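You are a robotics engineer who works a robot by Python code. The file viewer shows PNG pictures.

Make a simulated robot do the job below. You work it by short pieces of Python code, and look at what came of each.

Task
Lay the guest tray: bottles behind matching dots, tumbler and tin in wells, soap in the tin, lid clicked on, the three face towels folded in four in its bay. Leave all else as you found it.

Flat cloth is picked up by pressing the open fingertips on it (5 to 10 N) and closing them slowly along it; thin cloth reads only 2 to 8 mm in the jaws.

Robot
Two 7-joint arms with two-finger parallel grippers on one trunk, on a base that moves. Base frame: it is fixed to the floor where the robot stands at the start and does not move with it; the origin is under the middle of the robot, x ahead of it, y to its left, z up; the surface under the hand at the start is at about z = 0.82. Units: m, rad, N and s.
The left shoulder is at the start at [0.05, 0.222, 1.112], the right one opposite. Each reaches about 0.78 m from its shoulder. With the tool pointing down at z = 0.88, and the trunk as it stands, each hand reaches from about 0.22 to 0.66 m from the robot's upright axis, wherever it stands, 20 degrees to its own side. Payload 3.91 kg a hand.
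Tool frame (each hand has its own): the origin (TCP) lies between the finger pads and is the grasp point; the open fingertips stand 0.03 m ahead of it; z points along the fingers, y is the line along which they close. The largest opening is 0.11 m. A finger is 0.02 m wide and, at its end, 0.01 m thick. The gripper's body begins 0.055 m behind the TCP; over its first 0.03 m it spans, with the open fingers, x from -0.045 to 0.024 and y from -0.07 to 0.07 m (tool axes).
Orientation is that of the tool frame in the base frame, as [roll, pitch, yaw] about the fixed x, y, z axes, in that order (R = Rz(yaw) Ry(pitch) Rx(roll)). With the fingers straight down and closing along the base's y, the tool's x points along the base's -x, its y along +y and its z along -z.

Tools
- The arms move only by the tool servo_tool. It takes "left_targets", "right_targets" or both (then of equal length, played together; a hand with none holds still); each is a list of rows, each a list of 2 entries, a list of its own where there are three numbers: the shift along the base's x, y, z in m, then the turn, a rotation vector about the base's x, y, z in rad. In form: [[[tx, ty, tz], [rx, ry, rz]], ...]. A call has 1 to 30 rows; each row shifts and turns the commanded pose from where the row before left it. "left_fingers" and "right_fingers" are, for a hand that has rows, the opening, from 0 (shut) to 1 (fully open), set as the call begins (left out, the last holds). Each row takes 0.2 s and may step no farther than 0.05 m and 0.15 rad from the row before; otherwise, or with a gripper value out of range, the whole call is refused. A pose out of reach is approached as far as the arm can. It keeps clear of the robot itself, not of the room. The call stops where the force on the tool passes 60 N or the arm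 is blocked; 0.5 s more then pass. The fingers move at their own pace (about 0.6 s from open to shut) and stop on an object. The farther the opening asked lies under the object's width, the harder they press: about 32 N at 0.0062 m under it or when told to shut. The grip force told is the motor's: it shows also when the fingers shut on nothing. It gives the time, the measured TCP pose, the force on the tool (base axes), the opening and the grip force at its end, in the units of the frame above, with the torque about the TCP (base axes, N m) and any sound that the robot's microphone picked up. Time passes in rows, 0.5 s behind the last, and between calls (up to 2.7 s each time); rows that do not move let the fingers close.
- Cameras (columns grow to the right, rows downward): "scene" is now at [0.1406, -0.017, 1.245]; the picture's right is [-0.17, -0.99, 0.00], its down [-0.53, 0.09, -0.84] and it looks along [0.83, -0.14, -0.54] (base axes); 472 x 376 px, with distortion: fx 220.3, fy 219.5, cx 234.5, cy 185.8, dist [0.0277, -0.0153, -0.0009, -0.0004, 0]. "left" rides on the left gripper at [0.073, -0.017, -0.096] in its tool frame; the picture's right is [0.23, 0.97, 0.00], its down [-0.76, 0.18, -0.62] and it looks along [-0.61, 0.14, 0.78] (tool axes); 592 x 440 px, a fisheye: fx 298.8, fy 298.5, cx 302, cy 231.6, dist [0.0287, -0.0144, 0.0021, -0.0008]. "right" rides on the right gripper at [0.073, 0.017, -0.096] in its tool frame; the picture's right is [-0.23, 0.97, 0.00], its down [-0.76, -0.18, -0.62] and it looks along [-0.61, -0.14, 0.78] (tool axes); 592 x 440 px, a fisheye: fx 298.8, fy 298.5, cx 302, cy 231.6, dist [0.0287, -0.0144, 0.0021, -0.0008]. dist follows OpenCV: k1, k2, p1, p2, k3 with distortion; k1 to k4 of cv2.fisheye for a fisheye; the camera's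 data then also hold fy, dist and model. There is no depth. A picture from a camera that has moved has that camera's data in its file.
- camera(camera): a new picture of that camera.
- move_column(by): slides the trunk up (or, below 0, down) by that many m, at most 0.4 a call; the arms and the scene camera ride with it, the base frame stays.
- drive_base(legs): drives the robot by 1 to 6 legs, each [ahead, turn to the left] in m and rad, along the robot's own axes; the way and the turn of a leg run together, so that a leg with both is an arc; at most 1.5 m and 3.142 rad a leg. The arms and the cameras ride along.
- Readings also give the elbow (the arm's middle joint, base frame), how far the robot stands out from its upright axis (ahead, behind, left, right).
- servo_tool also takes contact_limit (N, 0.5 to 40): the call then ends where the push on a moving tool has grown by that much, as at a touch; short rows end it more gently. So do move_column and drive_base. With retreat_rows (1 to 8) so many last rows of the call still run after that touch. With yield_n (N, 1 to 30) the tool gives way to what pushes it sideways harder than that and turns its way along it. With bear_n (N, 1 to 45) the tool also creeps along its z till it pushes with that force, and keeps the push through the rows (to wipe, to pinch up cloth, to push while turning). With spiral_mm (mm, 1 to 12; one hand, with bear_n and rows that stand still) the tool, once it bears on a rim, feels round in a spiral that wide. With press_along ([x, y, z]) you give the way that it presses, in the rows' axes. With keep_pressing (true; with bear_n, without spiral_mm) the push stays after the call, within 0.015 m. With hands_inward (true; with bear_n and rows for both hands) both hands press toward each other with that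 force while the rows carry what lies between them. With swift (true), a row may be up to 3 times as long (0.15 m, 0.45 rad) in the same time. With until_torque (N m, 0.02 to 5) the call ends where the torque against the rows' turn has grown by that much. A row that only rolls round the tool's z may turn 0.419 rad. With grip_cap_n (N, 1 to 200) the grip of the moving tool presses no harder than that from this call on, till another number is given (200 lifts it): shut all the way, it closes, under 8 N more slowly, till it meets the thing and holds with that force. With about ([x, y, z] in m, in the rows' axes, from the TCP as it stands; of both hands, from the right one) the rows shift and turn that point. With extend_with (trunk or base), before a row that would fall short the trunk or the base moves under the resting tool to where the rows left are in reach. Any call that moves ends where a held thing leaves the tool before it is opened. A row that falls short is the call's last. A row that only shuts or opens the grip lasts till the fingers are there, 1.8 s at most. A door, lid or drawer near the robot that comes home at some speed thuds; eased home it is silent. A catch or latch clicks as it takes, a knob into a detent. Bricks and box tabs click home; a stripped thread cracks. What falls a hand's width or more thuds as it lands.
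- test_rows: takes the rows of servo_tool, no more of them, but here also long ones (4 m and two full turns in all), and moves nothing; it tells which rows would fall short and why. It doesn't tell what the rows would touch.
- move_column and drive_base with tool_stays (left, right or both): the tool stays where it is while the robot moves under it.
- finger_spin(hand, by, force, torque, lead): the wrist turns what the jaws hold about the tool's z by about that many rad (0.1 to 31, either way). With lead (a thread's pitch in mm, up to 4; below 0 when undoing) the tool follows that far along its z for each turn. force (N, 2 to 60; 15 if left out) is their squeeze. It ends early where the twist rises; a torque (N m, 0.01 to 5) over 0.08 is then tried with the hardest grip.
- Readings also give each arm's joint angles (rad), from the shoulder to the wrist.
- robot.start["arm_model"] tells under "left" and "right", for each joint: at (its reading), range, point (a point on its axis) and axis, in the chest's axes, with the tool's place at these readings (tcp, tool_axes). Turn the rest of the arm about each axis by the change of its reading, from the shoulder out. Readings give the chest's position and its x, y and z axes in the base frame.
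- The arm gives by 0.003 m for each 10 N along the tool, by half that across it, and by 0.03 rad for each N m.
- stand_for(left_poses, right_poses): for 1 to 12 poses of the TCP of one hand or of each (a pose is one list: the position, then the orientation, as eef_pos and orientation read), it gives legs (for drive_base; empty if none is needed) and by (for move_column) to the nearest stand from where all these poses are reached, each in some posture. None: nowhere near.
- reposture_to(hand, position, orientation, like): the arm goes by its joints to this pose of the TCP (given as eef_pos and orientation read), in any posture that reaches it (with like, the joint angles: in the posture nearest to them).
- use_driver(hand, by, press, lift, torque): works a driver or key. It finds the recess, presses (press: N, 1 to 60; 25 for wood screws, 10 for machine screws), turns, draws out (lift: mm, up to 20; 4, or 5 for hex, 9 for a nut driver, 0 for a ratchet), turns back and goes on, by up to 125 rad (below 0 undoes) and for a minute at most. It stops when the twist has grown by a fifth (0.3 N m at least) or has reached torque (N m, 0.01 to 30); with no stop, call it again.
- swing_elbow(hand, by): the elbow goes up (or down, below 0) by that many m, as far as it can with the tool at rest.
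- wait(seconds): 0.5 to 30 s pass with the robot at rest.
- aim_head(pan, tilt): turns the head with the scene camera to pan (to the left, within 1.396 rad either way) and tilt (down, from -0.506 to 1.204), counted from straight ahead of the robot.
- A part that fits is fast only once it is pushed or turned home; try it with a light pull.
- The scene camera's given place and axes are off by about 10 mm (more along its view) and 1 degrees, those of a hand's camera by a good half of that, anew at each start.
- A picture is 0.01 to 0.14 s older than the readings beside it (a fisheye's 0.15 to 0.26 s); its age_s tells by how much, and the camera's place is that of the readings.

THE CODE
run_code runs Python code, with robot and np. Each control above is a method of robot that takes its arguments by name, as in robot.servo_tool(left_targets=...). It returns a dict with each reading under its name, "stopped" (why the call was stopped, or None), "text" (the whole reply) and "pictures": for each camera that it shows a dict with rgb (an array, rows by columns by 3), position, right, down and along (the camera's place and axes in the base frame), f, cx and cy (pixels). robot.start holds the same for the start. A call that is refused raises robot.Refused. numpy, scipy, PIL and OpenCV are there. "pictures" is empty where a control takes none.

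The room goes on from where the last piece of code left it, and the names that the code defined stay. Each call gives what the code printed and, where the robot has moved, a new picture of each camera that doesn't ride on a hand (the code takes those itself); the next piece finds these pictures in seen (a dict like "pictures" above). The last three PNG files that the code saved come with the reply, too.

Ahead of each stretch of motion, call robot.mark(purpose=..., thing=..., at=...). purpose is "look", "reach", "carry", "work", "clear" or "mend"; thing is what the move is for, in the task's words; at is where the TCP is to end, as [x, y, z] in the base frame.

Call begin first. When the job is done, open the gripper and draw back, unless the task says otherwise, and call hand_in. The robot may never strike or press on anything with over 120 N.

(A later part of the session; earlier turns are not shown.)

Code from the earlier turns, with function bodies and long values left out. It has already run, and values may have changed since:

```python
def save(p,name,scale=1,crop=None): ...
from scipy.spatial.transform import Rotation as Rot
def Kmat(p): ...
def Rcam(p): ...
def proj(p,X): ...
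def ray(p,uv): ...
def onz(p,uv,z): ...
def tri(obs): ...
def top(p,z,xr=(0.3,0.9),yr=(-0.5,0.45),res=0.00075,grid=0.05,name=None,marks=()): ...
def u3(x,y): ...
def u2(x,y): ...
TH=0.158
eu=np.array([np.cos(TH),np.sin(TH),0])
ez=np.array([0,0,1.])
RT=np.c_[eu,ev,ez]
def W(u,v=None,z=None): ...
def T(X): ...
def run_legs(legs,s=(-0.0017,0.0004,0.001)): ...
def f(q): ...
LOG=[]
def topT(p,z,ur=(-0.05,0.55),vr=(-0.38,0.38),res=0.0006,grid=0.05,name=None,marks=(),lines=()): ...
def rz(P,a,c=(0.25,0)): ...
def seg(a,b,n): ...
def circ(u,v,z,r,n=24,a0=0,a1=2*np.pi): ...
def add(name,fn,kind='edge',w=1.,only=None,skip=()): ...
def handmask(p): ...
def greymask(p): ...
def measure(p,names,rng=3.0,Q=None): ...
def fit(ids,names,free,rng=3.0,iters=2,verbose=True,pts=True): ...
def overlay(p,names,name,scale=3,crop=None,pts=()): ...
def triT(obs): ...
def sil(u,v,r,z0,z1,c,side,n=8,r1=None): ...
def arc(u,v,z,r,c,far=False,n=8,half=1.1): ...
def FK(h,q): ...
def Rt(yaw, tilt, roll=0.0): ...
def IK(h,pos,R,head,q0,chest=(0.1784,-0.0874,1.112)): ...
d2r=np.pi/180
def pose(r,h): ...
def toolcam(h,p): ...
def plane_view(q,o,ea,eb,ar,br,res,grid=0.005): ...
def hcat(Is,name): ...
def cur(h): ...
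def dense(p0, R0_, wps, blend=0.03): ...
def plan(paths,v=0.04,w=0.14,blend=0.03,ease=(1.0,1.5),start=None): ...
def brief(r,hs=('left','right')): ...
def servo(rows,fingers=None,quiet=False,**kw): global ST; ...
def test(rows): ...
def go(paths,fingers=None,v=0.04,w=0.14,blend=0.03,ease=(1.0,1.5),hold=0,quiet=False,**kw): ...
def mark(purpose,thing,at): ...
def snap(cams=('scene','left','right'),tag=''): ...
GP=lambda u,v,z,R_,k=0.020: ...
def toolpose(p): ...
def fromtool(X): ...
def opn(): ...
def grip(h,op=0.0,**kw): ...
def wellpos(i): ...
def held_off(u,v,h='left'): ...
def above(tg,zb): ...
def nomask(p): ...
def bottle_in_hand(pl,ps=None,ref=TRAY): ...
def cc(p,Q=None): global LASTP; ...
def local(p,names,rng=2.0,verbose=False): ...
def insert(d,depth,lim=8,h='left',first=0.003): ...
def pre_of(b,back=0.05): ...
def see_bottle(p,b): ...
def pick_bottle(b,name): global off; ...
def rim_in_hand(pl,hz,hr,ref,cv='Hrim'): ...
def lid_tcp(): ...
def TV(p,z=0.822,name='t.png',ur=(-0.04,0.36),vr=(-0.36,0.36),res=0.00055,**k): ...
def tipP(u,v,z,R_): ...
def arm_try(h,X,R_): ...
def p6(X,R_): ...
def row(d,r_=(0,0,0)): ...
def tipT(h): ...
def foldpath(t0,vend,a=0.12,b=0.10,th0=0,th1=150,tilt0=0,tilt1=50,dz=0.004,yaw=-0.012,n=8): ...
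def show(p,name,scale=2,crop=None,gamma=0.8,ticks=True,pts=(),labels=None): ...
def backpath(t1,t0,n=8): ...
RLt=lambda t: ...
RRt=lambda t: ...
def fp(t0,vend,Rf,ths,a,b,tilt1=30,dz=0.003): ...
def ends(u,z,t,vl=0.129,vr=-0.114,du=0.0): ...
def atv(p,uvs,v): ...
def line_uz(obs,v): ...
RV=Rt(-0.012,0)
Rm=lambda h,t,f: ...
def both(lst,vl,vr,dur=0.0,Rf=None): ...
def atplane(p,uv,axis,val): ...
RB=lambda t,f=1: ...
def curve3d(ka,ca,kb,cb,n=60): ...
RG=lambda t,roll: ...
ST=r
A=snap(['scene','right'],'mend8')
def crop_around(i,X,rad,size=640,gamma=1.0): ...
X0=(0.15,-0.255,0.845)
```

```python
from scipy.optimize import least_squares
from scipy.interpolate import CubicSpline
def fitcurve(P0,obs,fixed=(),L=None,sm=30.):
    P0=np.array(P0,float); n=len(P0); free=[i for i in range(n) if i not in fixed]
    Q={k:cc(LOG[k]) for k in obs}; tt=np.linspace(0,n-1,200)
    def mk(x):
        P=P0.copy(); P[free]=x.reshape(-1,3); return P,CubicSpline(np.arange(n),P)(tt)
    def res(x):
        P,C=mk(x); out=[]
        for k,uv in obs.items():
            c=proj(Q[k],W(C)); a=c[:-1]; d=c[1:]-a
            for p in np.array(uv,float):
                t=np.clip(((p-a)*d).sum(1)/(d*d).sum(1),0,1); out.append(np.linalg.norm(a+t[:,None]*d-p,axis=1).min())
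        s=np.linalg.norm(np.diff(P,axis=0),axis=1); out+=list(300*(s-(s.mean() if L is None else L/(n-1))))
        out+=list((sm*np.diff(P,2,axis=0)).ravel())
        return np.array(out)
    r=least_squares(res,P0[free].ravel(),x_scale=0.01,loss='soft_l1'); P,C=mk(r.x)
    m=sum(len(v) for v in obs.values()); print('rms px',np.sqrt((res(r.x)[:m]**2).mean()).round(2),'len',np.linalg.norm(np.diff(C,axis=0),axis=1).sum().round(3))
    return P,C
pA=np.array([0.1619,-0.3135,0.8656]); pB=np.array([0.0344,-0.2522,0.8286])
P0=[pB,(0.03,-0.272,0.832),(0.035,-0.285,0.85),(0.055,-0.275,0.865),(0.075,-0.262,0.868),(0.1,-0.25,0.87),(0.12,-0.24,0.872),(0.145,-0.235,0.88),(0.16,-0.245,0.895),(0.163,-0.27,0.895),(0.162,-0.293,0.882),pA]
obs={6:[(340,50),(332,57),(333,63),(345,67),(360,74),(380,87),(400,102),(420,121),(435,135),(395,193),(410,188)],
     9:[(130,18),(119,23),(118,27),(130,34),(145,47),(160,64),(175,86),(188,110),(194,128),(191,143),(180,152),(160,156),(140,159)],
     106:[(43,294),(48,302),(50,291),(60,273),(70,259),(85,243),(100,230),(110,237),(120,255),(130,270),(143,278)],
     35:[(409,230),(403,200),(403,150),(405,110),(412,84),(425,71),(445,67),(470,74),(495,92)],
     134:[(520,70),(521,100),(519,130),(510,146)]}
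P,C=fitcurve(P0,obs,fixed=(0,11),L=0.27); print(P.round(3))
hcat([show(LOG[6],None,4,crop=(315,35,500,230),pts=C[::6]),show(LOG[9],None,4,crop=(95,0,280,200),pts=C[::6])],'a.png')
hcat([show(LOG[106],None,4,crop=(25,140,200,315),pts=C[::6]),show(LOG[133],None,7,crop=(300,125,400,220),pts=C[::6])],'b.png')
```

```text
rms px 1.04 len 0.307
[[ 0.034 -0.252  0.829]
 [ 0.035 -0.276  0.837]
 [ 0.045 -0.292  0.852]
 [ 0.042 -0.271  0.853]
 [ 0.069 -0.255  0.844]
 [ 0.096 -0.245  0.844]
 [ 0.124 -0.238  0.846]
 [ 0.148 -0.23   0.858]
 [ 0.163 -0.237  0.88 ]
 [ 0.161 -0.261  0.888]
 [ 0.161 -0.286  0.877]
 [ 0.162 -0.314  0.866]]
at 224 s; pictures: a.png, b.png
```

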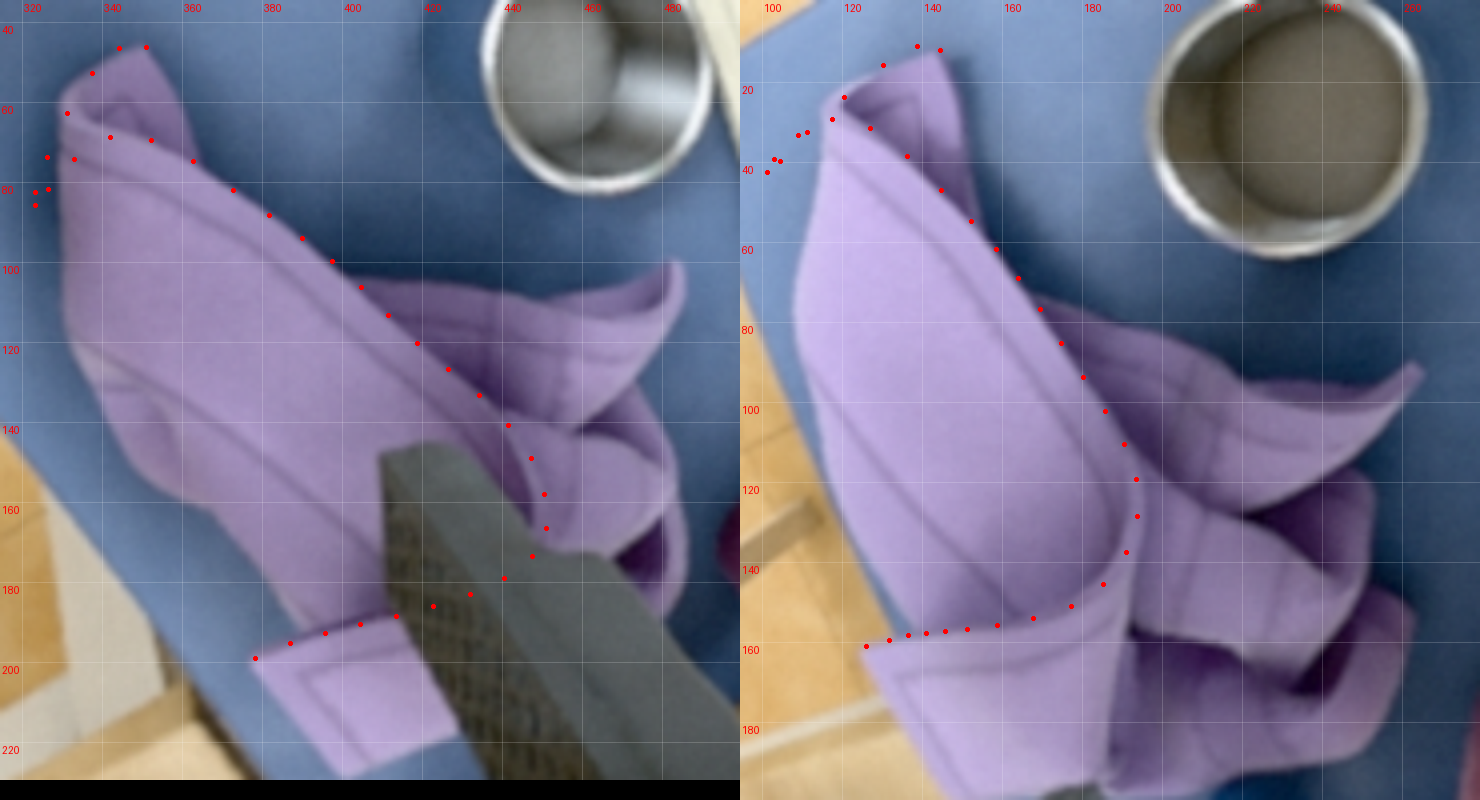

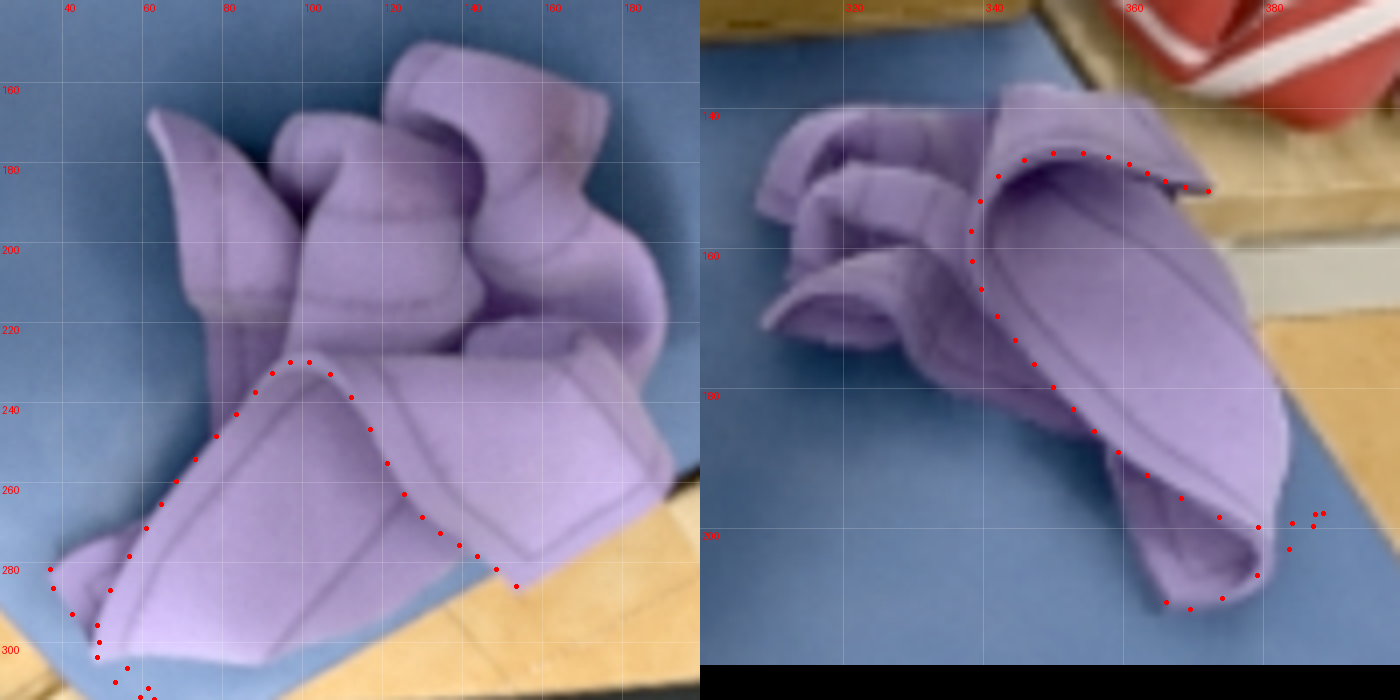

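```python
print({k:v for k,v in ST.items() if k not in('pictures','text')})
for j in robot.start['arm_model']['right']['joints'] if 'joints' in robot.start['arm_model']['right'] else [robot.start['arm_model']['right']]: print(j)
print('red cloth',triT([(133,(354,110)),(9,(148,228))]))
print(atplane(LOG[133],np.array([[374,158],[420,152],[349,125]]),2,0.78))
```

```text
{'stopped': None, 'time_s': 223.7, 'left_eef_pos': [0.4231, 0.3492, 0.985], 'left_orientation': [-3.137, 0.009, 0.686], 'left_contact_force': [-0.1, 0.0, -2.0], 'left_ft_torque': [-0.11, -0.07, -0.03], 'left_opening': 0.0458, 'left_finger_force': 0.0, 'left_joint angles': [1.805, 0.73, -1.688, 1.672, -1.389, 1.602, 0.942], 'left_elbow': [0.142, 0.404, 1.165], 'right_eef_pos': [0.814, -0.263, 0.9918], 'right_orientation': [-2.93, -0.037, -1.25], 'right_contact_force': [-1.0, -1.2, -1.4], 'right_ft_torque': [0.19, 0.04, -0.05], 'right_opening': 0.0437, 'right_finger_force': 0.1, 'right_joint angles': [1.52, 1.576, -1.309, 1.662, -1.674, 1.606, 1.997], 'right_elbow': [0.557, -0.45, 1.117], "right joints allow a turn about the tool's z of": [0.873, -4.887], 'trunk travel left (down, up)': [-0.355, 0.128], 'robot x, y, heading': [0.1771, -0.0863, 0.682], 'stands out': [0.57, 0.29, 0.47, 0.61], 'chest position': [0.1783, -0.0874, 1.1127], 'chest axes': [[0.7788, 0.6272, 0.0001], [-0.6272, 0.7788, -0.0001], [-0.0001, 0.0, 1.0]], 'head pan, tilt': [-0.621, 0.901], 'stops so far': 2}
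{'at': [1.76645, 0.67143, -1.55177, 1.61007, -1.41197, 1.70449, -2.18847], 'range': [[-1.15192, 2.96706], [-0.40143, 2.56563], [-2.56563, 2.56563], [0.03491, 2.51327], [-2.86234, 2.86234], [-2.00713, 2.00713], [-3.00197, 3.00197]], 'point': [[0.05, -0.1578, 0.0], [0.05, -0.2222, 0.0], [0.1186, -0.2778, 0.0136], [0.2907, -0.3917, 0.0481], [0.3596, -0.3292, 0.0635], [0.4723, -0.1712, 0.0897], [0.4724, -0.1713, 0.0347]], 'axis': [[0.0, -1.0, 0.0], [0.1944, 0.0, -0.9809], [0.768, -0.6222, 0.1522], [-0.2059, -0.0149, 0.9785], [0.5758, 0.8066, 0.1334], [-0.8138, 0.5811, -0.0008], [0.0007, -0.0003, -1.0]], 'slides': [False, False, False, False, False, False, False], 'tcp': [0.4725, -0.1713, -0.1003], 'tool_axes': [[-1.0, 0.0023, -0.0007], [0.0023, 1.0, -0.0003], [0.0007, -0.0003, -1.0]]}
red cloth (array([ 0.1806, -0.2361,  0.9686]), [[2.1, -0.8], [5.3, -1.9]])
[[ 0.22   -0.3912  0.78  ]
 [ 0.2275 -0.5302  0.78  ]
 [ 0.3699 -0.3867  0.78  ]]
at 224 s; pictures: none, as the robot has not moved
```

```python
def chk(h,seq,q0):
    q=np.array(q0,float)
    for (u,v,z,R_,dh) in seq:
        q,e,er=IK(h,tipP(u,v,z,R_),R_,TH+dh,q)
        print(h,(u,v,z),'dh',dh,'err %.3f %.3f'%(e,er),q.round(2))
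qr=ST['right_joint angles']; ql=ST['left_joint angles']
for roll in (90,-90):
    print('roll',roll)
    q0=np.array(qr); q0[6]+=(roll-80)*d2r
    chk('right',[(0.29,-0.24,0.966,RG(12,roll),0.54),(0.29,-0.24,0.966,RG(30,roll),0),(0.2,-0.28,0.93,RG(45,roll),-0.45),(0.18,-0.295,0.868,RG(45,roll),-0.45),(0.06,-0.45,0.92,RG(30,roll),-0.45),(0.06,-0.45,1.05,RG(10,roll),-0.45),(0.06,-0.25,1.1,RG(0,roll),-0.2),(0.02,-0.1,1.12,RG(0,roll),0.05),(0.222,-0.1,0.912,RG(20,roll),0.05),(0.115,-0.1,0.84,RG(30,roll),0.05),(0.115,-0.1,0.84,RG(45,roll),0.05)],q0)
for dh in (-0.3,-0.4,-0.5):
    chk('left',[(0.055,-0.285,0.83,RV,dh)],ql)
for lean in(15,25):
    Rl=Rot.from_rotvec(eu*(-lean*d2r)).as_matrix()@RG(0,-90); print(Rl[:,2]@RT)
    chk('left',[(0.055,-0.285,0.83,Rl,0.0),(0.055,-0.285,0.83,Rl,-0.15)],ql)
```

```text
roll 90
right (0.29, -0.24, 0.966) dh 0.54 err 0.000 0.000 [ 1.52  1.63 -1.31  1.71 -1.66  1.61  2.19]
right (0.29, -0.24, 0.966) dh 0 err 0.000 0.000 [ 1.52  0.87 -1.36  1.57 -1.94  1.34  2.29]
right (0.2, -0.28, 0.93) dh -0.45 err 0.000 0.000 [ 1.38  0.59 -1.41  1.71 -2.25  1.04  2.36]
right (0.18, -0.295, 0.868) dh -0.45 err 0.000 0.000 [ 1.25  0.66 -1.45  1.74 -2.38  0.93  2.39]
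right (0.06, -0.45, 0.92) dh -0.45 err 0.000 0.000 [ 1.35  1.09 -1.3   1.76 -1.77  1.15  1.8 ]
right (0.06, -0.45, 1.05) dh -0.45 err 0.000 0.000 [ 1.73  0.78 -1.3   1.34 -1.57  1.79  1.7 ]
right (0.06, -0.25, 1.1) dh -0.2 err 0.000 0.000 [ 1.92  0.77 -1.35  1.69 -1.24  1.99  2.4 ]
right (0.02, -0.1, 1.12) dh 0.05 err 0.000 0.000 [ 2.14  0.74 -1.43  1.96 -0.95  1.87  2.98]
right (0.222, -0.1, 0.912) dh 0.05 err 0.000 0.000 [ 1.75  0.68 -1.79  1.76 -1.78  1.3   2.76]
right (0.115, -0.1, 0.84) dh 0.05 err 0.000 0.000 [ 1.01  0.81 -1.31  2.28 -2.48  1.62  2.98]
right (0.115, -0.1, 0.84) dh 0.05 err 0.004 0.048 [ 0.84  0.82 -1.29  2.37 -2.84  1.62  2.98]
roll -90
right (0.29, -0.24, 0.966) dh 0.54 err 0.000 0.000 [ 1.52  1.63 -1.31  1.71 -1.66  1.61 -0.95]
right (0.29, -0.24, 0.966) dh 0 err 0.000 0.000 [ 1.52  0.87 -1.36  1.57 -1.94  1.34 -0.85]
right (0.2, -0.28, 0.93) dh -0.45 err 0.000 0.000 [ 1.38  0.59 -1.41  1.71 -2.25  1.04 -0.78]
right (0.18, -0.295, 0.868) dh -0.45 err 0.000 0.000 [ 1.25  0.66 -1.45  1.74 -2.38  0.93 -0.75]
right (0.06, -0.45, 0.92) dh -0.45 err 0.000 0.000 [ 1.35  1.09 -1.3   1.76 -1.77  1.15 -1.34]
right (0.06, -0.45, 1.05) dh -0.45 err 0.000 0.000 [ 1.73  0.78 -1.3   1.34 -1.57  1.79 -1.44]
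right (0.06, -0.25, 1.1) dh -0.2 err 0.000 0.000 [ 1.92  0.77 -1.35  1.69 -1.24  1.99 -0.74]
right (0.02, -0.1, 1.12) dh 0.05 err 0.000 0.000 [ 2.08  0.73 -1.35  1.96 -0.97  1.91 -0.13]
right (0.222, -0.1, 0.912) dh 0.05 err 0.000 0.000 [ 1.69  0.68 -1.72  1.76 -1.81  1.34 -0.39]
right (0.115, -0.1, 0.84) dh 0.05 err 0.000 0.000 [ 1.49  0.81 -1.83  2.28 -2.35  1.4   0.1 ]
right (0.115, -0.1, 0.84) dh 0.05 err 0.000 0.000 [ 1.4   0.8  -1.92  2.38 -2.79  1.51  0.26]
left (0.055, -0.285, 0.83) dh -0.3 err 0.014 0.064 [ 1.4  -0.38 -1.57  0.85 -1.74  1.45  1.52]
left (0.055, -0.285, 0.83) dh -0.4 err 0.000 0.000 [ 1.51 -0.35 -1.77  0.8  -1.48  1.4   1.54]
left (0.055, -0.285, 0.83) dh -0.5 err 0.000 0.000 [ 1.53 -0.18 -1.77  0.98 -1.5   1.39  1.65]
[ 0.     -0.2588 -0.9659]
left (0.055, -0.285, 0.83) dh 0.0 err 0.039 0.170 [ 1.28 -0.38 -1.54  1.08 -1.82  1.14  2.98]
left (0.055, -0.285, 0.83) dh -0.15 err 0.012 0.066 [ 1.28 -0.38 -1.45  0.95 -1.87  1.28  2.98]
[ 0.     -0.4226 -0.9063]
left (0.055, -0.285, 0.83) dh 0.0 err 0.020 0.083 [ 1.26 -0.38 -1.54  1.07 -1.83  1.04  2.98]
left (0.055, -0.285, 0.83) dh -0.15 err 0.000 0.000 [ 1.08 -0.36 -1.24  1.06 -2.17  1.31  2.98]
at 224 s; pictures: none, as the robot has not moved
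```

```python
print('AD fold',triT([(6,(401,228)),(9,(149,201)),(106,(191.5,259)),(134,(447,38.5))]))
print('stitch corner',triT([(6,(386.5,201)),(9,(134,169)),(35,(516,94.5)),(106,(156.5,279.5)),(134,(509.5,56))]))
P0=[(0.08,-0.31,0.85),(0.105,-0.30,0.85),(0.13,-0.29,0.85),(0.155,-0.28,0.85),(0.18,-0.27,0.855)]
obs={6:[(336,121),(355,130),(380,144),(405,161)],9:[(112,94),(120,111),(131,132),(145,152)],106:[(92,302),(100,292),(112,278),(124,264)],35:[(468,182),(474,150),(476,120),(474,95)],133:[(378,178),(368,164),(358,155),(350,150)]}
P,C=fitcurve(P0,obs,L=0.11,sm=150); print(P.round(3))
# outline of the layer under the flap, seen from above
print(atplane(LOG[134],np.array([[521,65],[543,55],[570,67]]),2,0.84))
print(atplane(LOG[6],np.array([[345,148],[365,162],[378,178],[390,192]]),2,0.84))
print(atplane(LOG[133],np.array([[366,153],[374,165],[380,178]]),2,0.845))
```

```text
AD fold (array([ 0.213 , -0.3108,  0.8614]), [[-0.4, 0.4], [2.0, -0.7], [1.7, 0.7], [2.5, 0.4]])
stitch corner (array([ 0.1699, -0.3061,  0.8663]), [[0.7, 0.9], [-0.3, -2.3], [1.7, 1.4], [0.5, -0.4], [-1.5, 0.5]])
rms px 3.82 len 0.11
[[ 0.075 -0.301  0.86 ]
 [ 0.096 -0.288  0.87 ]
 [ 0.12  -0.276  0.879]
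 [ 0.145 -0.269  0.876]
 [ 0.171 -0.261  0.87 ]]
[[ 0.1457 -0.3006  0.84  ]
 [ 0.1263 -0.3137  0.84  ]
 [ 0.097  -0.3109  0.84  ]]
[[ 0.1087 -0.3123  0.84  ]
 [ 0.1331 -0.3046  0.84  ]
 [ 0.1568 -0.3031  0.84  ]
 [ 0.1795 -0.3009  0.84  ]]
[[ 0.1796 -0.3163  0.845 ]
 [ 0.1398 -0.3155  0.845 ]
 [ 0.1014 -0.3089  0.845 ]]
at 224 s; pictures: none, as the robot has not moved
```

```python
for a,b in [(6,9),(6,106),(6,35),(9,35),(106,35),(9,106),(35,133),(6,133)]:
    try: print(a,b); print(np.round(curve3d(a,obs[a],b,obs[b]),3))
    except Exception as e: print(e)
```

```text
6 9
[[ 0.089 -0.308  0.838  9.2  ]
 [ 0.094 -0.294  0.861  3.8  ]
 [ 0.105 -0.281  0.882  0.2  ]
 [ 0.123 -0.271  0.895  0.1  ]]
6 106
[[ 0.081 -0.304  0.843  0.6  ]
 [ 0.091 -0.293  0.86   0.3  ]
 [ 0.107 -0.281  0.877  0.   ]
 [ 0.13  -0.271  0.884  0.   ]]
6 35
[[ 0.088 -0.308  0.836 10.1  ]
 [ 0.095 -0.295  0.857  4.5  ]
 [ 0.109 -0.281  0.875  0.   ]
 [ 0.132 -0.271  0.88   0.1  ]]
9 35
[[ 0.093 -0.643  0.379  0.5  ]
 [ 0.118 -0.337  0.799  3.6  ]
 [ 0.125 -0.238  0.935  8.9  ]
 [ 0.13  -0.204  0.979 13.9  ]]
106 35
[[ 0.099 -0.285  0.873  0.9  ]
 [ 0.115 -0.279  0.875  0.   ]
 [ 0.136 -0.273  0.875  0.   ]
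 [ 0.152 -0.271  0.868  0.1  ]]
9 106
[[ 0.096 -0.289  0.869  1.4  ]
 [ 0.112 -0.273  0.893  0.   ]
 [ 0.13  -0.261  0.908  0.   ]
 [ 0.147 -0.252  0.915  0.   ]]
35 133
[[ 0.096 -0.298  0.853  0.8  ]
 [ 0.121 -0.287  0.863  0.   ]
 [ 0.14  -0.275  0.871  0.   ]
 [ 0.155 -0.265  0.873  0.   ]]
6 133
[[ 0.085 -0.298  0.854  6.8  ]
 [ 0.092 -0.293  0.858  0.1  ]
 [ 0.111 -0.281  0.869  0.2  ]
 [ 0.135 -0.271  0.875  0.1  ]]
at 224 s; pictures: none, as the robot has not moved
```

```python
print('red corner',triT([(133,(417,144.5)),(9,(72.5,212)),(6,(281,269))]))
print('red left',triT([(133,(354,110)),(35,(557,18))]))
def RS(el,yaw,side=1):
    # tool pointing inward (right hand: to the left), el degrees under the level, camera on the far side, turned by yaw about the vertical
    return Rot.from_rotvec(ez*yaw*d2r).as_matrix()@Rot.from_rotvec(eu*side*(90-el)*d2r).as_matrix()@RV
for el,yaw in[(20,0),(20,-20),(20,-45)]:
    R_=RS(el,yaw); print(el,yaw,(R_.T@RT).round(2).tolist())
    chk('right',[(0.176,-0.29,0.872,R_,0.54)],qr)
```

```text
red corner (array([ 0.2108, -0.4794,  0.8254]), [[0.1, 0.6], [-0.1, -0.5], [0.9, 1.4]])
red left (array([ 0.1812, -0.2318,  0.9659]), [[-0.7, 0.4], [3.6, 1.9]])
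20 0 [[1.0, -0.0, -0.01], [-0.01, -0.34, -0.94], [0.0, 0.94, -0.34]]
right (0.176, -0.29, 0.872) dh 0.54 err 0.000 0.000 [ 2.73  2.3  -2.16  1.15 -1.13  1.98 -0.06]
20 -20 [[0.94, -0.35, -0.01], [-0.13, -0.32, -0.94], [0.32, 0.88, -0.34]]
right (0.176, -0.29, 0.872) dh 0.54 err 0.000 0.000 [ 2.59  2.52 -1.98  1.46 -1.15  1.69  0.16]
20 -45 [[0.7, -0.71, -0.01], [-0.25, -0.23, -0.94], [0.66, 0.66, -0.34]]
right (0.176, -0.29, 0.872) dh 0.54 err 0.000 0.000 [ 1.91  2.55 -2.11  1.83 -0.63  0.8   0.01]
at 224 s; pictures: none, as the robot has not moved
```

```python
R1=RS(55,-45); P1=tipP(0.15,-0.325,0.955,R1)
chk('right',[(0.15,-0.325,0.955,R1,0.54),(0.15,-0.325,0.955,R1,0.0),(0.15,-0.325,0.955,R1,-0.5),(0.15,-0.325,0.875,RS(20,-45),-0.5),(0.185,-0.29,0.875,RS(20,-45),-0.5)],qr)
rows=plan({'right':[(P1,R1)]})
t=test(rows)
```

```text
right (0.15, -0.325, 0.955) dh 0.54 err 0.000 0.000 [ 1.96  2.42 -1.55  2.   -1.35  1.45  0.93]
right (0.15, -0.325, 0.955) dh 0.0 err 0.000 0.000 [ 1.76  1.5  -1.7   1.83 -1.25  1.08  1.06]
right (0.15, -0.325, 0.955) dh -0.5 err 0.000 0.000 [ 1.65  0.63 -1.63  1.32 -1.14  1.08  0.9 ]
right (0.15, -0.325, 0.875) dh -0.5 err 0.000 0.000 [ 1.01  0.72 -1.18  1.26 -0.76  0.81  0.18]
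right (0.185, -0.29, 0.875) dh -0.5 err 0.000 0.000 [ 1.05  0.6  -1.22  1.2  -0.8   0.75  0.22]
test 7 rows: every row is in reach
at 224 s; pictures: scene
```

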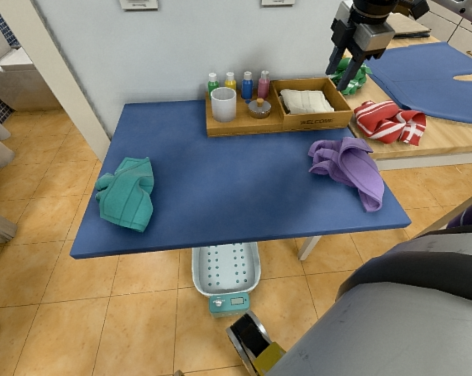

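```python
mark('reach','purple face towel',P1)
r=servo(rows,{'right':0.044})
A=snap(['right'],'preA0')
r=robot.drive_base(legs=[[0,-1.04]],tool_stays='right'); ST=r; brief(r); print(r['robot x, y, heading'])
r=robot.aim_head(pan=0.0,tilt=0.9); ST=r
A2=snap(['scene','right','left'],'preA1')
show(A2['right'],'a.png',2); show(A2['left'],'b.png',2); show(A['right'],'c.png',2)
```

```text
right T [ 0.1402 -0.3356  0.9764] z [ 0.404  0.404 -0.821] y [-0.589 -0.572 -0.571] F [ 1.5 -0.7  1.7] tq [-0.03  0.5   0.13] open 0.0437 0.0 q [ 1.76  2.39 -1.54  2.   -1.25  1.3   0.9 ]
t 225.5 chest z 1.1129 | right joints allow a turn about the tool's z of: [3.316, -3.84]
pics {'right': 135}
left T [ 0.1897 -0.036   0.9851] z [-0.005  0.01  -1.   ] y [-0.487 -0.873 -0.007] F [-1.9 -0.6 -0.8] tq [ 0.04 -0.39  0.  ] open 0.0458 0.1 q [ 1.8   0.73 -1.68  1.67 -1.4   1.61  0.94]
right T [ 0.1418 -0.3339  0.9765] z [ 0.4    0.405 -0.822] y [-0.589 -0.574 -0.569] F [-0.2 -3.3  1.8] tq [0.55 0.05 0.23] open 0.0437 0.1 q [ 1.65  0.59 -1.63  1.28 -1.13  1.09  0.88]
t 234.5 chest z 1.1131 | 
[0.1804, -0.0868, -0.362]
pics {'scene': 136, 'right': 137, 'left': 138}
at 236 s; pictures: scene, a.png, b.png, c.png
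```

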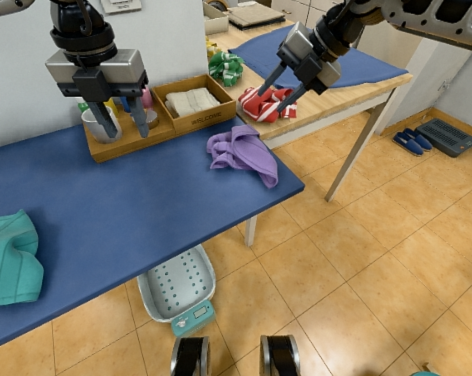

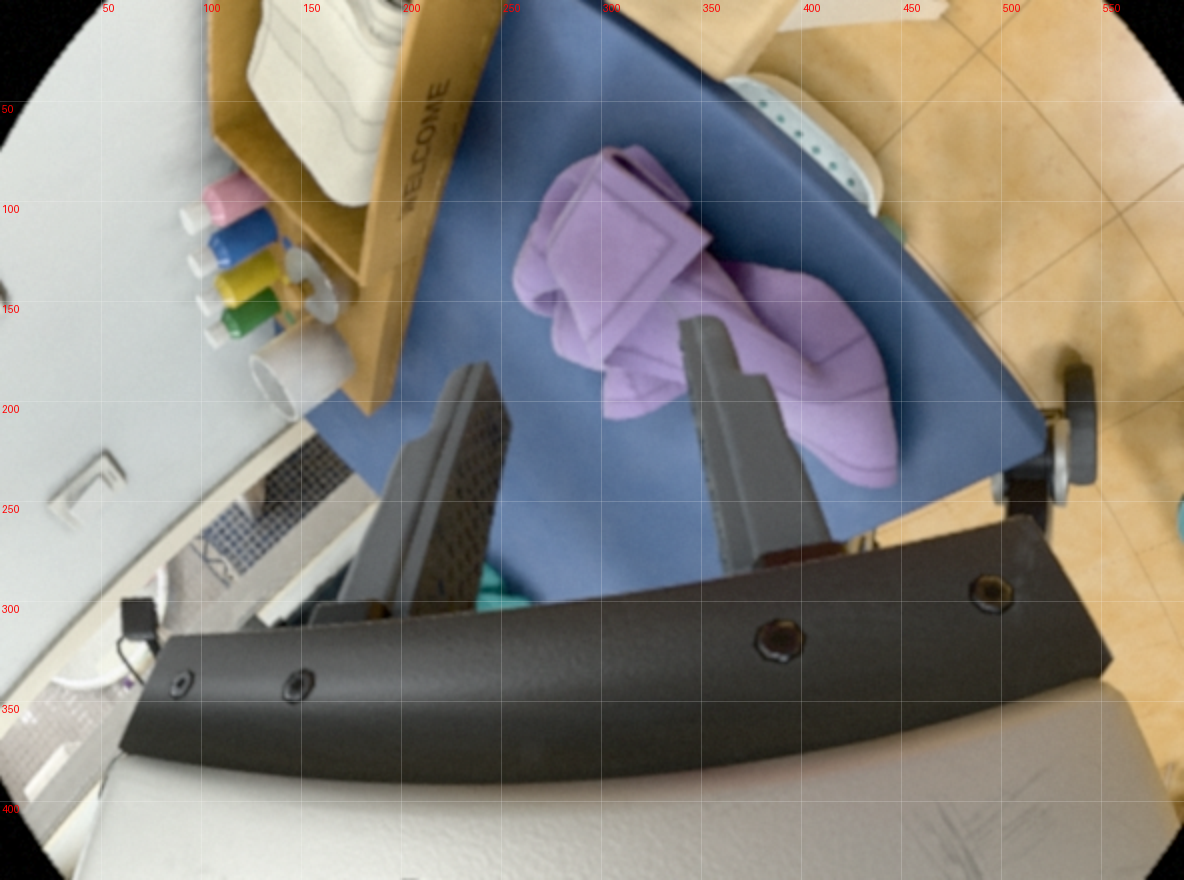

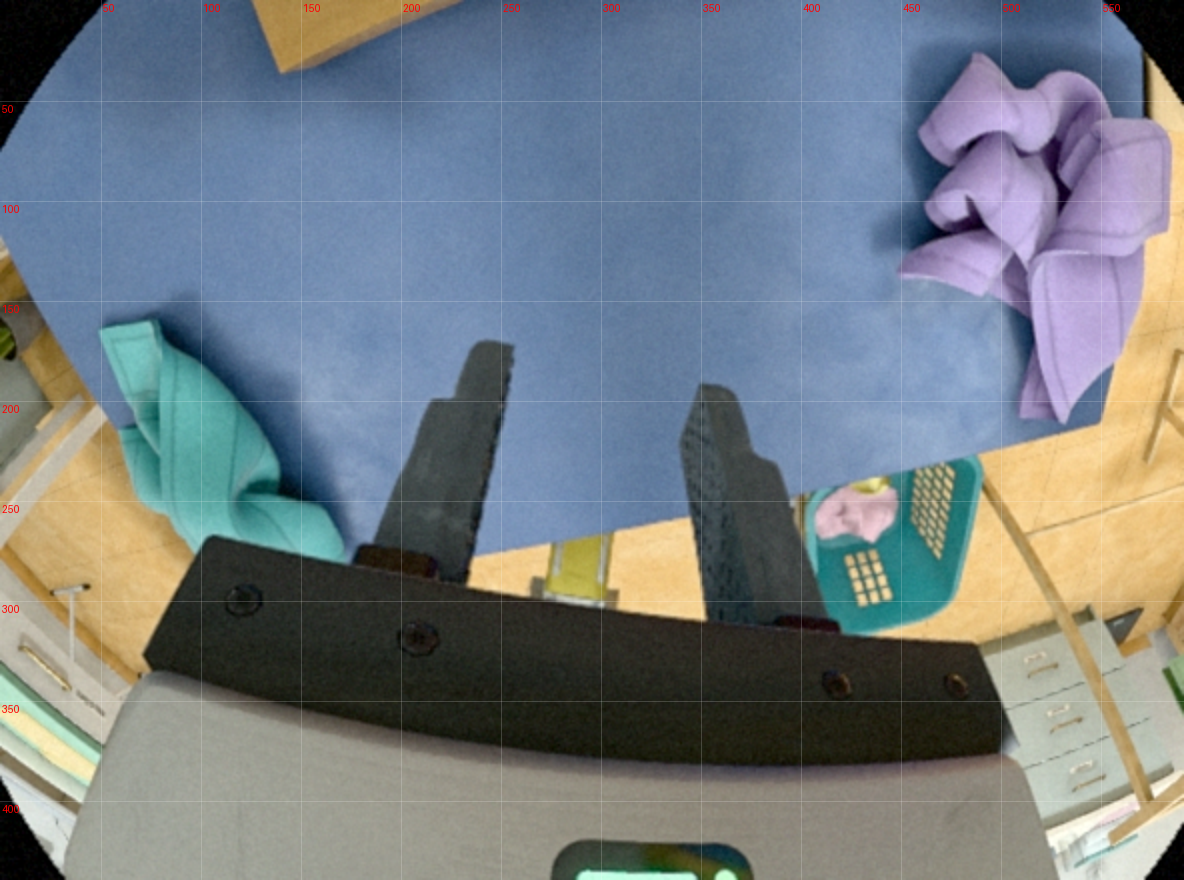

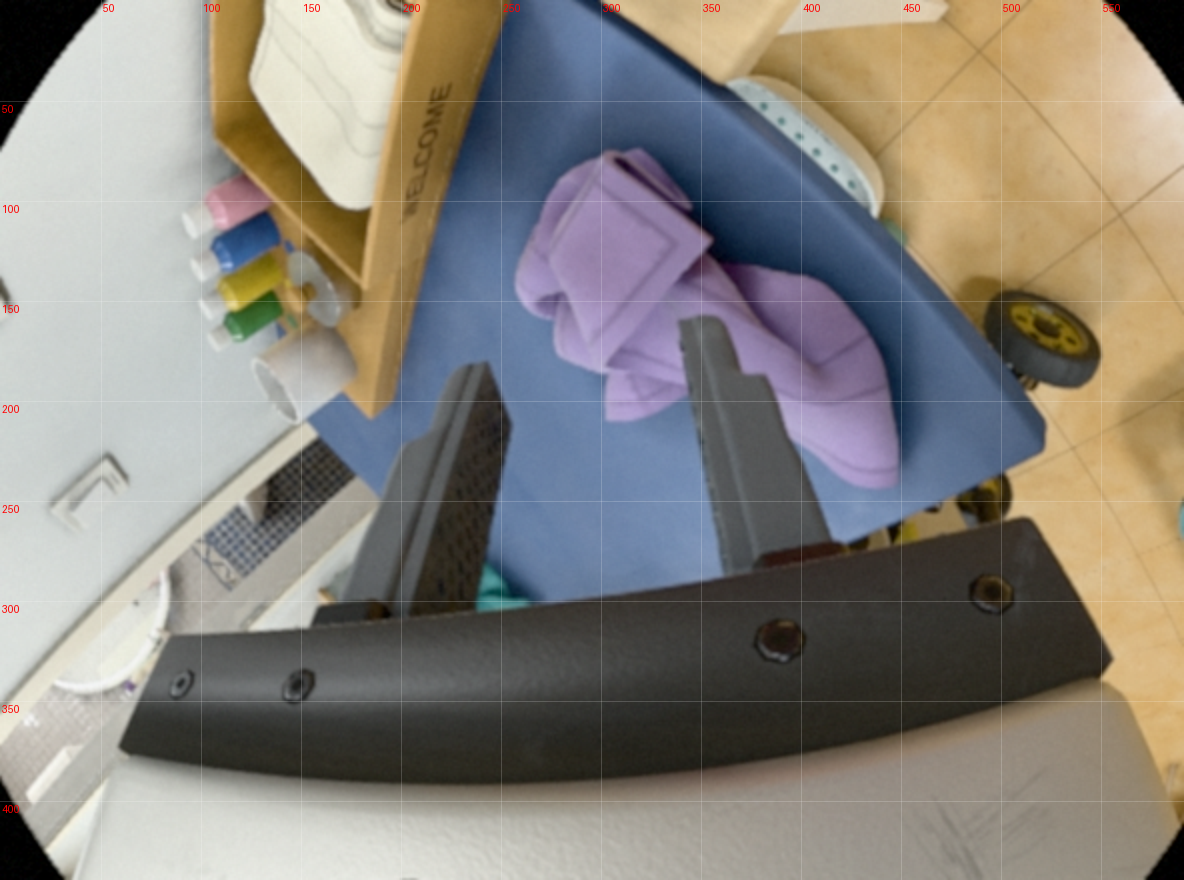

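```python
A=A2
show(A['right'],'a.png',7,crop=(250,60,400,190),gamma=1.0,pts=[pA,(0.213,-0.311,0.861),(0.17,-0.306,0.866),(0.182,-0.294,0.853),(0.161,-0.286,0.877)],labels=['A','AD','st','low','e'])
for z in(0.825,0.84,0.85): print(atplane(A['right'],np.array([[345,103],[320,73],[361,130],[400,137]]),2,z))
show(A['scene'],'b.png',9,crop=(195,110,295,200),pts=[pA,pB])
print('A',triT([(6,(377.5,199.5)),(9,(125.5,161.5)),(137,(355.5,118.5)),(106,(154,287.5)),(134,(520.5,46.5))]))
```

```text
[[ 0.1822 -0.2943  0.825 ]
 [ 0.215  -0.3014  0.825 ]
 [ 0.1569 -0.2844  0.825 ]
 [ 0.1291 -0.3064  0.825 ]]
[[ 0.1794 -0.3039  0.84  ]
 [ 0.2099 -0.3105  0.84  ]
 [ 0.1559 -0.2947  0.84  ]
 [ 0.1299 -0.3151  0.84  ]]
[[ 0.1775 -0.3103  0.85  ]
 [ 0.2066 -0.3166  0.85  ]
 [ 0.1552 -0.3016  0.85  ]
 [ 0.1305 -0.321   0.85  ]]
A (array([ 0.1617, -0.3144,  0.8649]), [[-1.7, 0.2], [-0.9, -0.2], [-0.5, 1.9], [0.6, -0.4], [-1.9, 1.0]])
at 236 s; pictures: a.png, b.png
```

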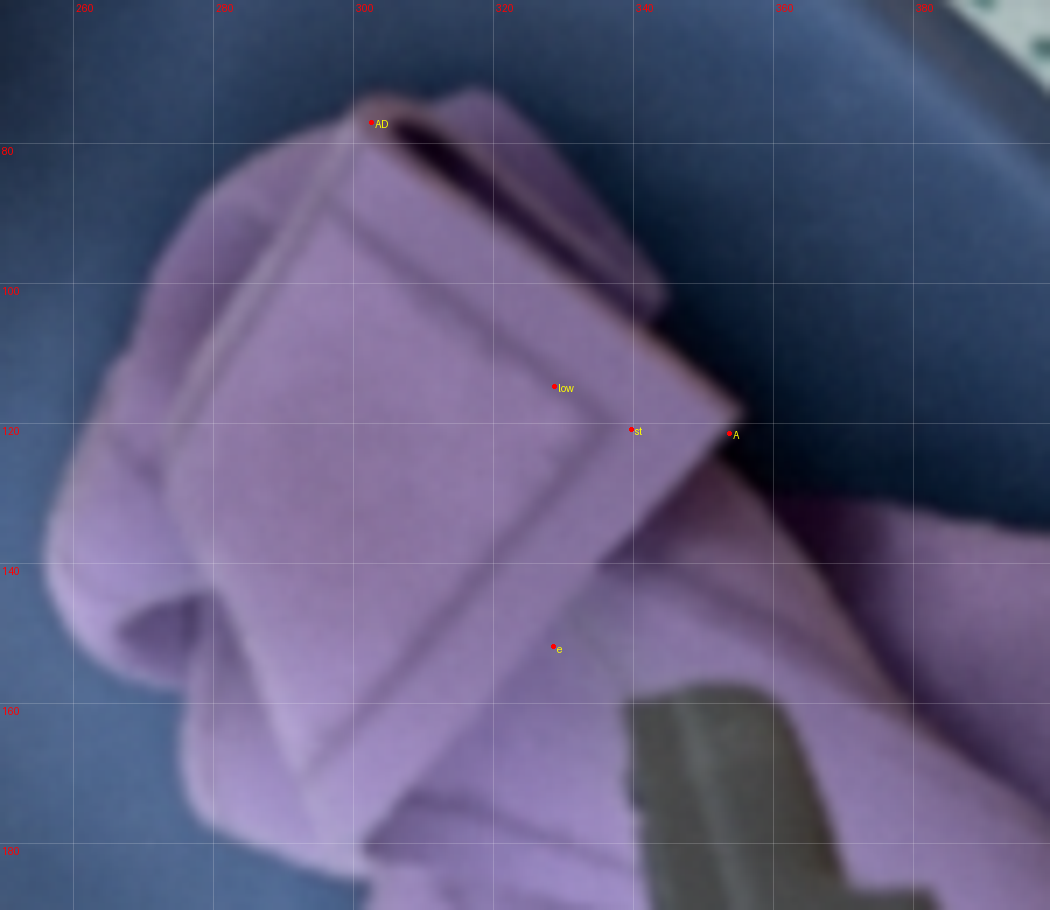

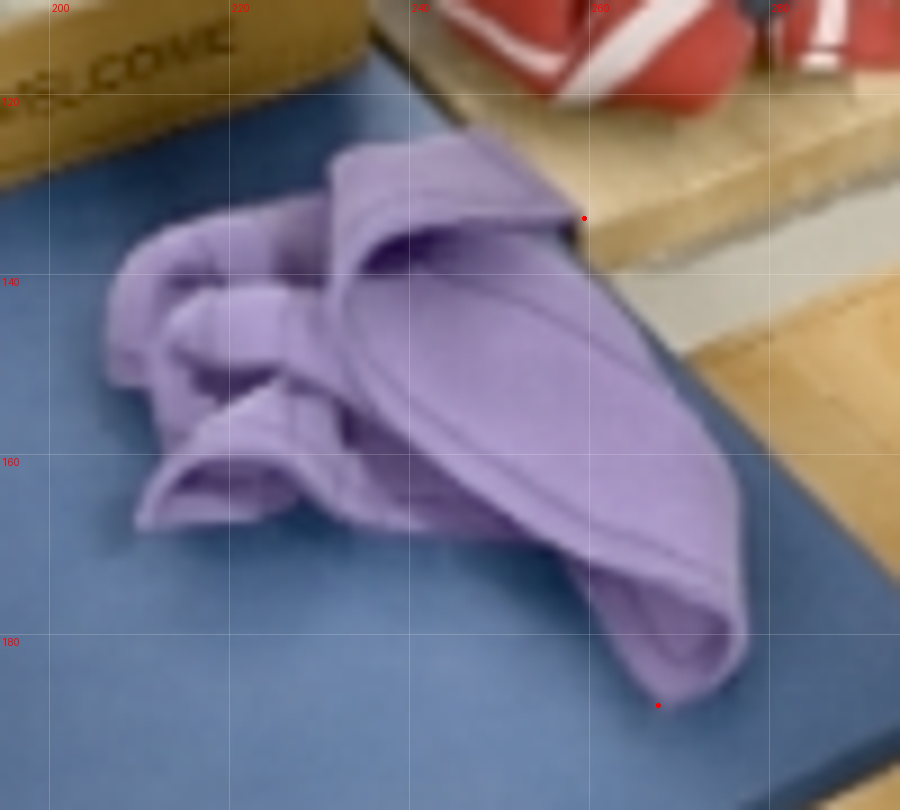

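```python
RA=RS(22,-40); dA=np.array([np.sin(40*d2r),np.cos(40*d2r),0]); yA=RA[:,1]@RT
pA=np.array([0.1617,-0.3144,0.865])
low=pA-0.018*dA; low[2]=0.852
c=low-0.022*yA; P=tipP(*c,RA)
rows=plan({'right':[(P,RA)]},v=0.025,w=0.12)
if 'every row' in test(rows)['text']:
    mark('reach','purple face towel',P)
    r=servo(rows); print(tipT('right'),c)
    A=snap(['scene','right'],'preA2'); show(A['right'],'a.png',4,crop=(180,20,460,300),pts=[pA]); show(A['scene'],'b.png',8,crop=(195,90,325,200))
```

```text
test 7 rows: every row is in reach
right T [ 0.1399 -0.3415  0.8821] z [ 0.593  0.713 -0.375] y [-0.25  -0.28  -0.927] F [ 0.1 -1.2  3.3] tq [0.28 0.3  0.22] open 0.0437 0.1 q [ 1.09  0.63 -1.25  1.11 -0.72  0.94  0.11]
t 237.7 chest z 1.1131 | right joints allow a turn about the tool's z of: [3.491, -3.316]
[ 0.1556 -0.3226  0.8722] [ 0.1556 -0.322   0.8724]
pics {'scene': 139, 'right': 140}
at 238 s; pictures: scene, a.png, b.png
```

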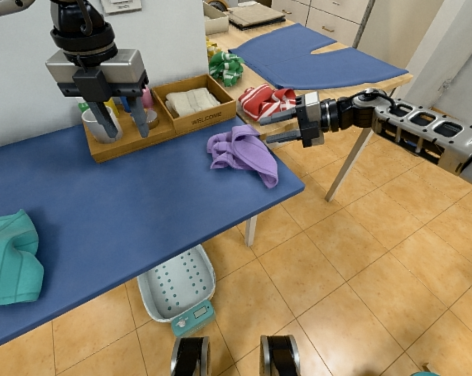

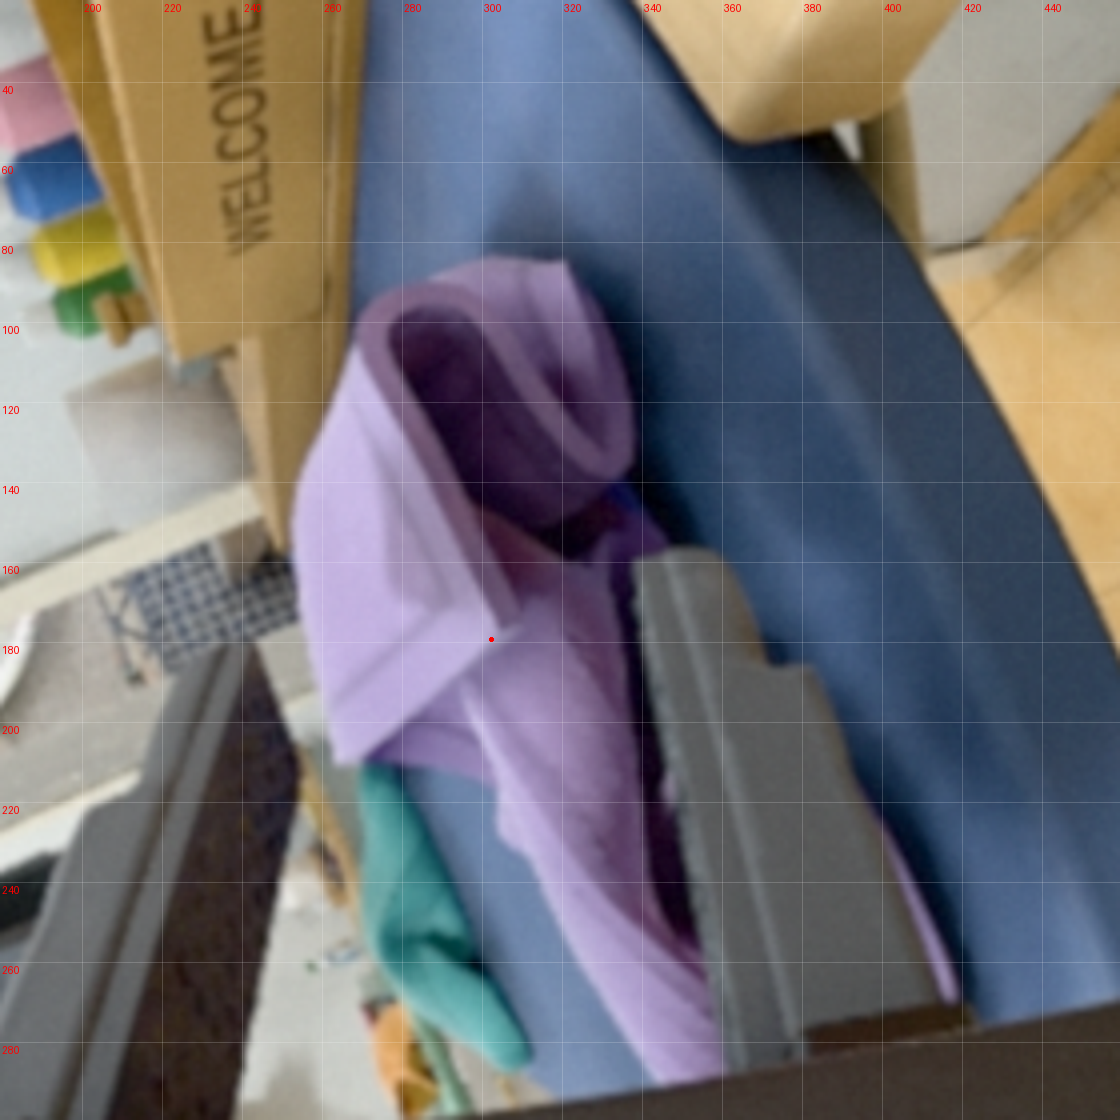

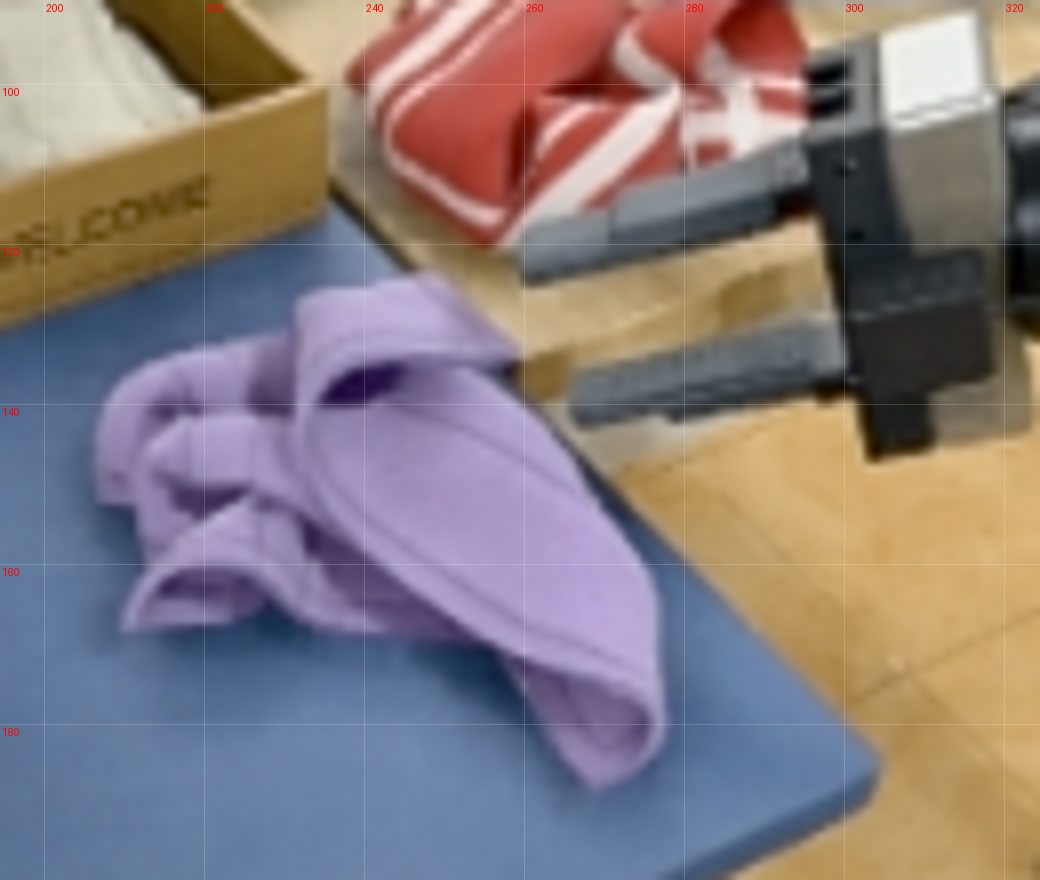

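```python
p_,R_=cur('right')
P=p_+(0.040*dA+[0,0,0.0015])@RT.T
mark('reach','purple face towel',P)
r=go({'right':[(P,RA)]},v=0.014)
A=snap(['right'],'inA'); i1=show(A['right'],None,3,crop=(200,60,420,280))
r=grip('right',0.0,grip_cap_n=30)
A=snap(['scene','right'],'gripA'); hcat([i1,show(A['right'],None,3,crop=(200,60,420,280))],'a.png'); show(A['scene'],'b.png',8,crop=(195,90,325,200))
```

```text
right T [ 0.1657 -0.3103  0.8832] z [ 0.599  0.707 -0.377] y [-0.253 -0.279 -0.926] F [ 0.8 -3.7  3. ] tq [0.28 0.39 0.57] open 0.0437 0.1 q [ 1.11  0.55 -1.28  1.09 -0.75  0.87  0.16]
t 239.2 chest z 1.1131 | right joints allow a turn about the tool's z of: [3.491, -3.316]
pics {'right': 141}
right T [ 0.1656 -0.31    0.8839] z [ 0.599  0.707 -0.377] y [-0.253 -0.279 -0.926] F [ 0.6 -2.9  2.2] tq [0.37 0.27 0.42] open 0.0047 31.7 q [ 1.12  0.55 -1.28  1.09 -0.75  0.87  0.16]
t 239.8 chest z 1.1131 | right joints allow a turn about the tool's z of: [3.491, -3.316]
pics {'scene': 142, 'right': 143}
at 240 s; pictures: scene, a.png, b.png
```

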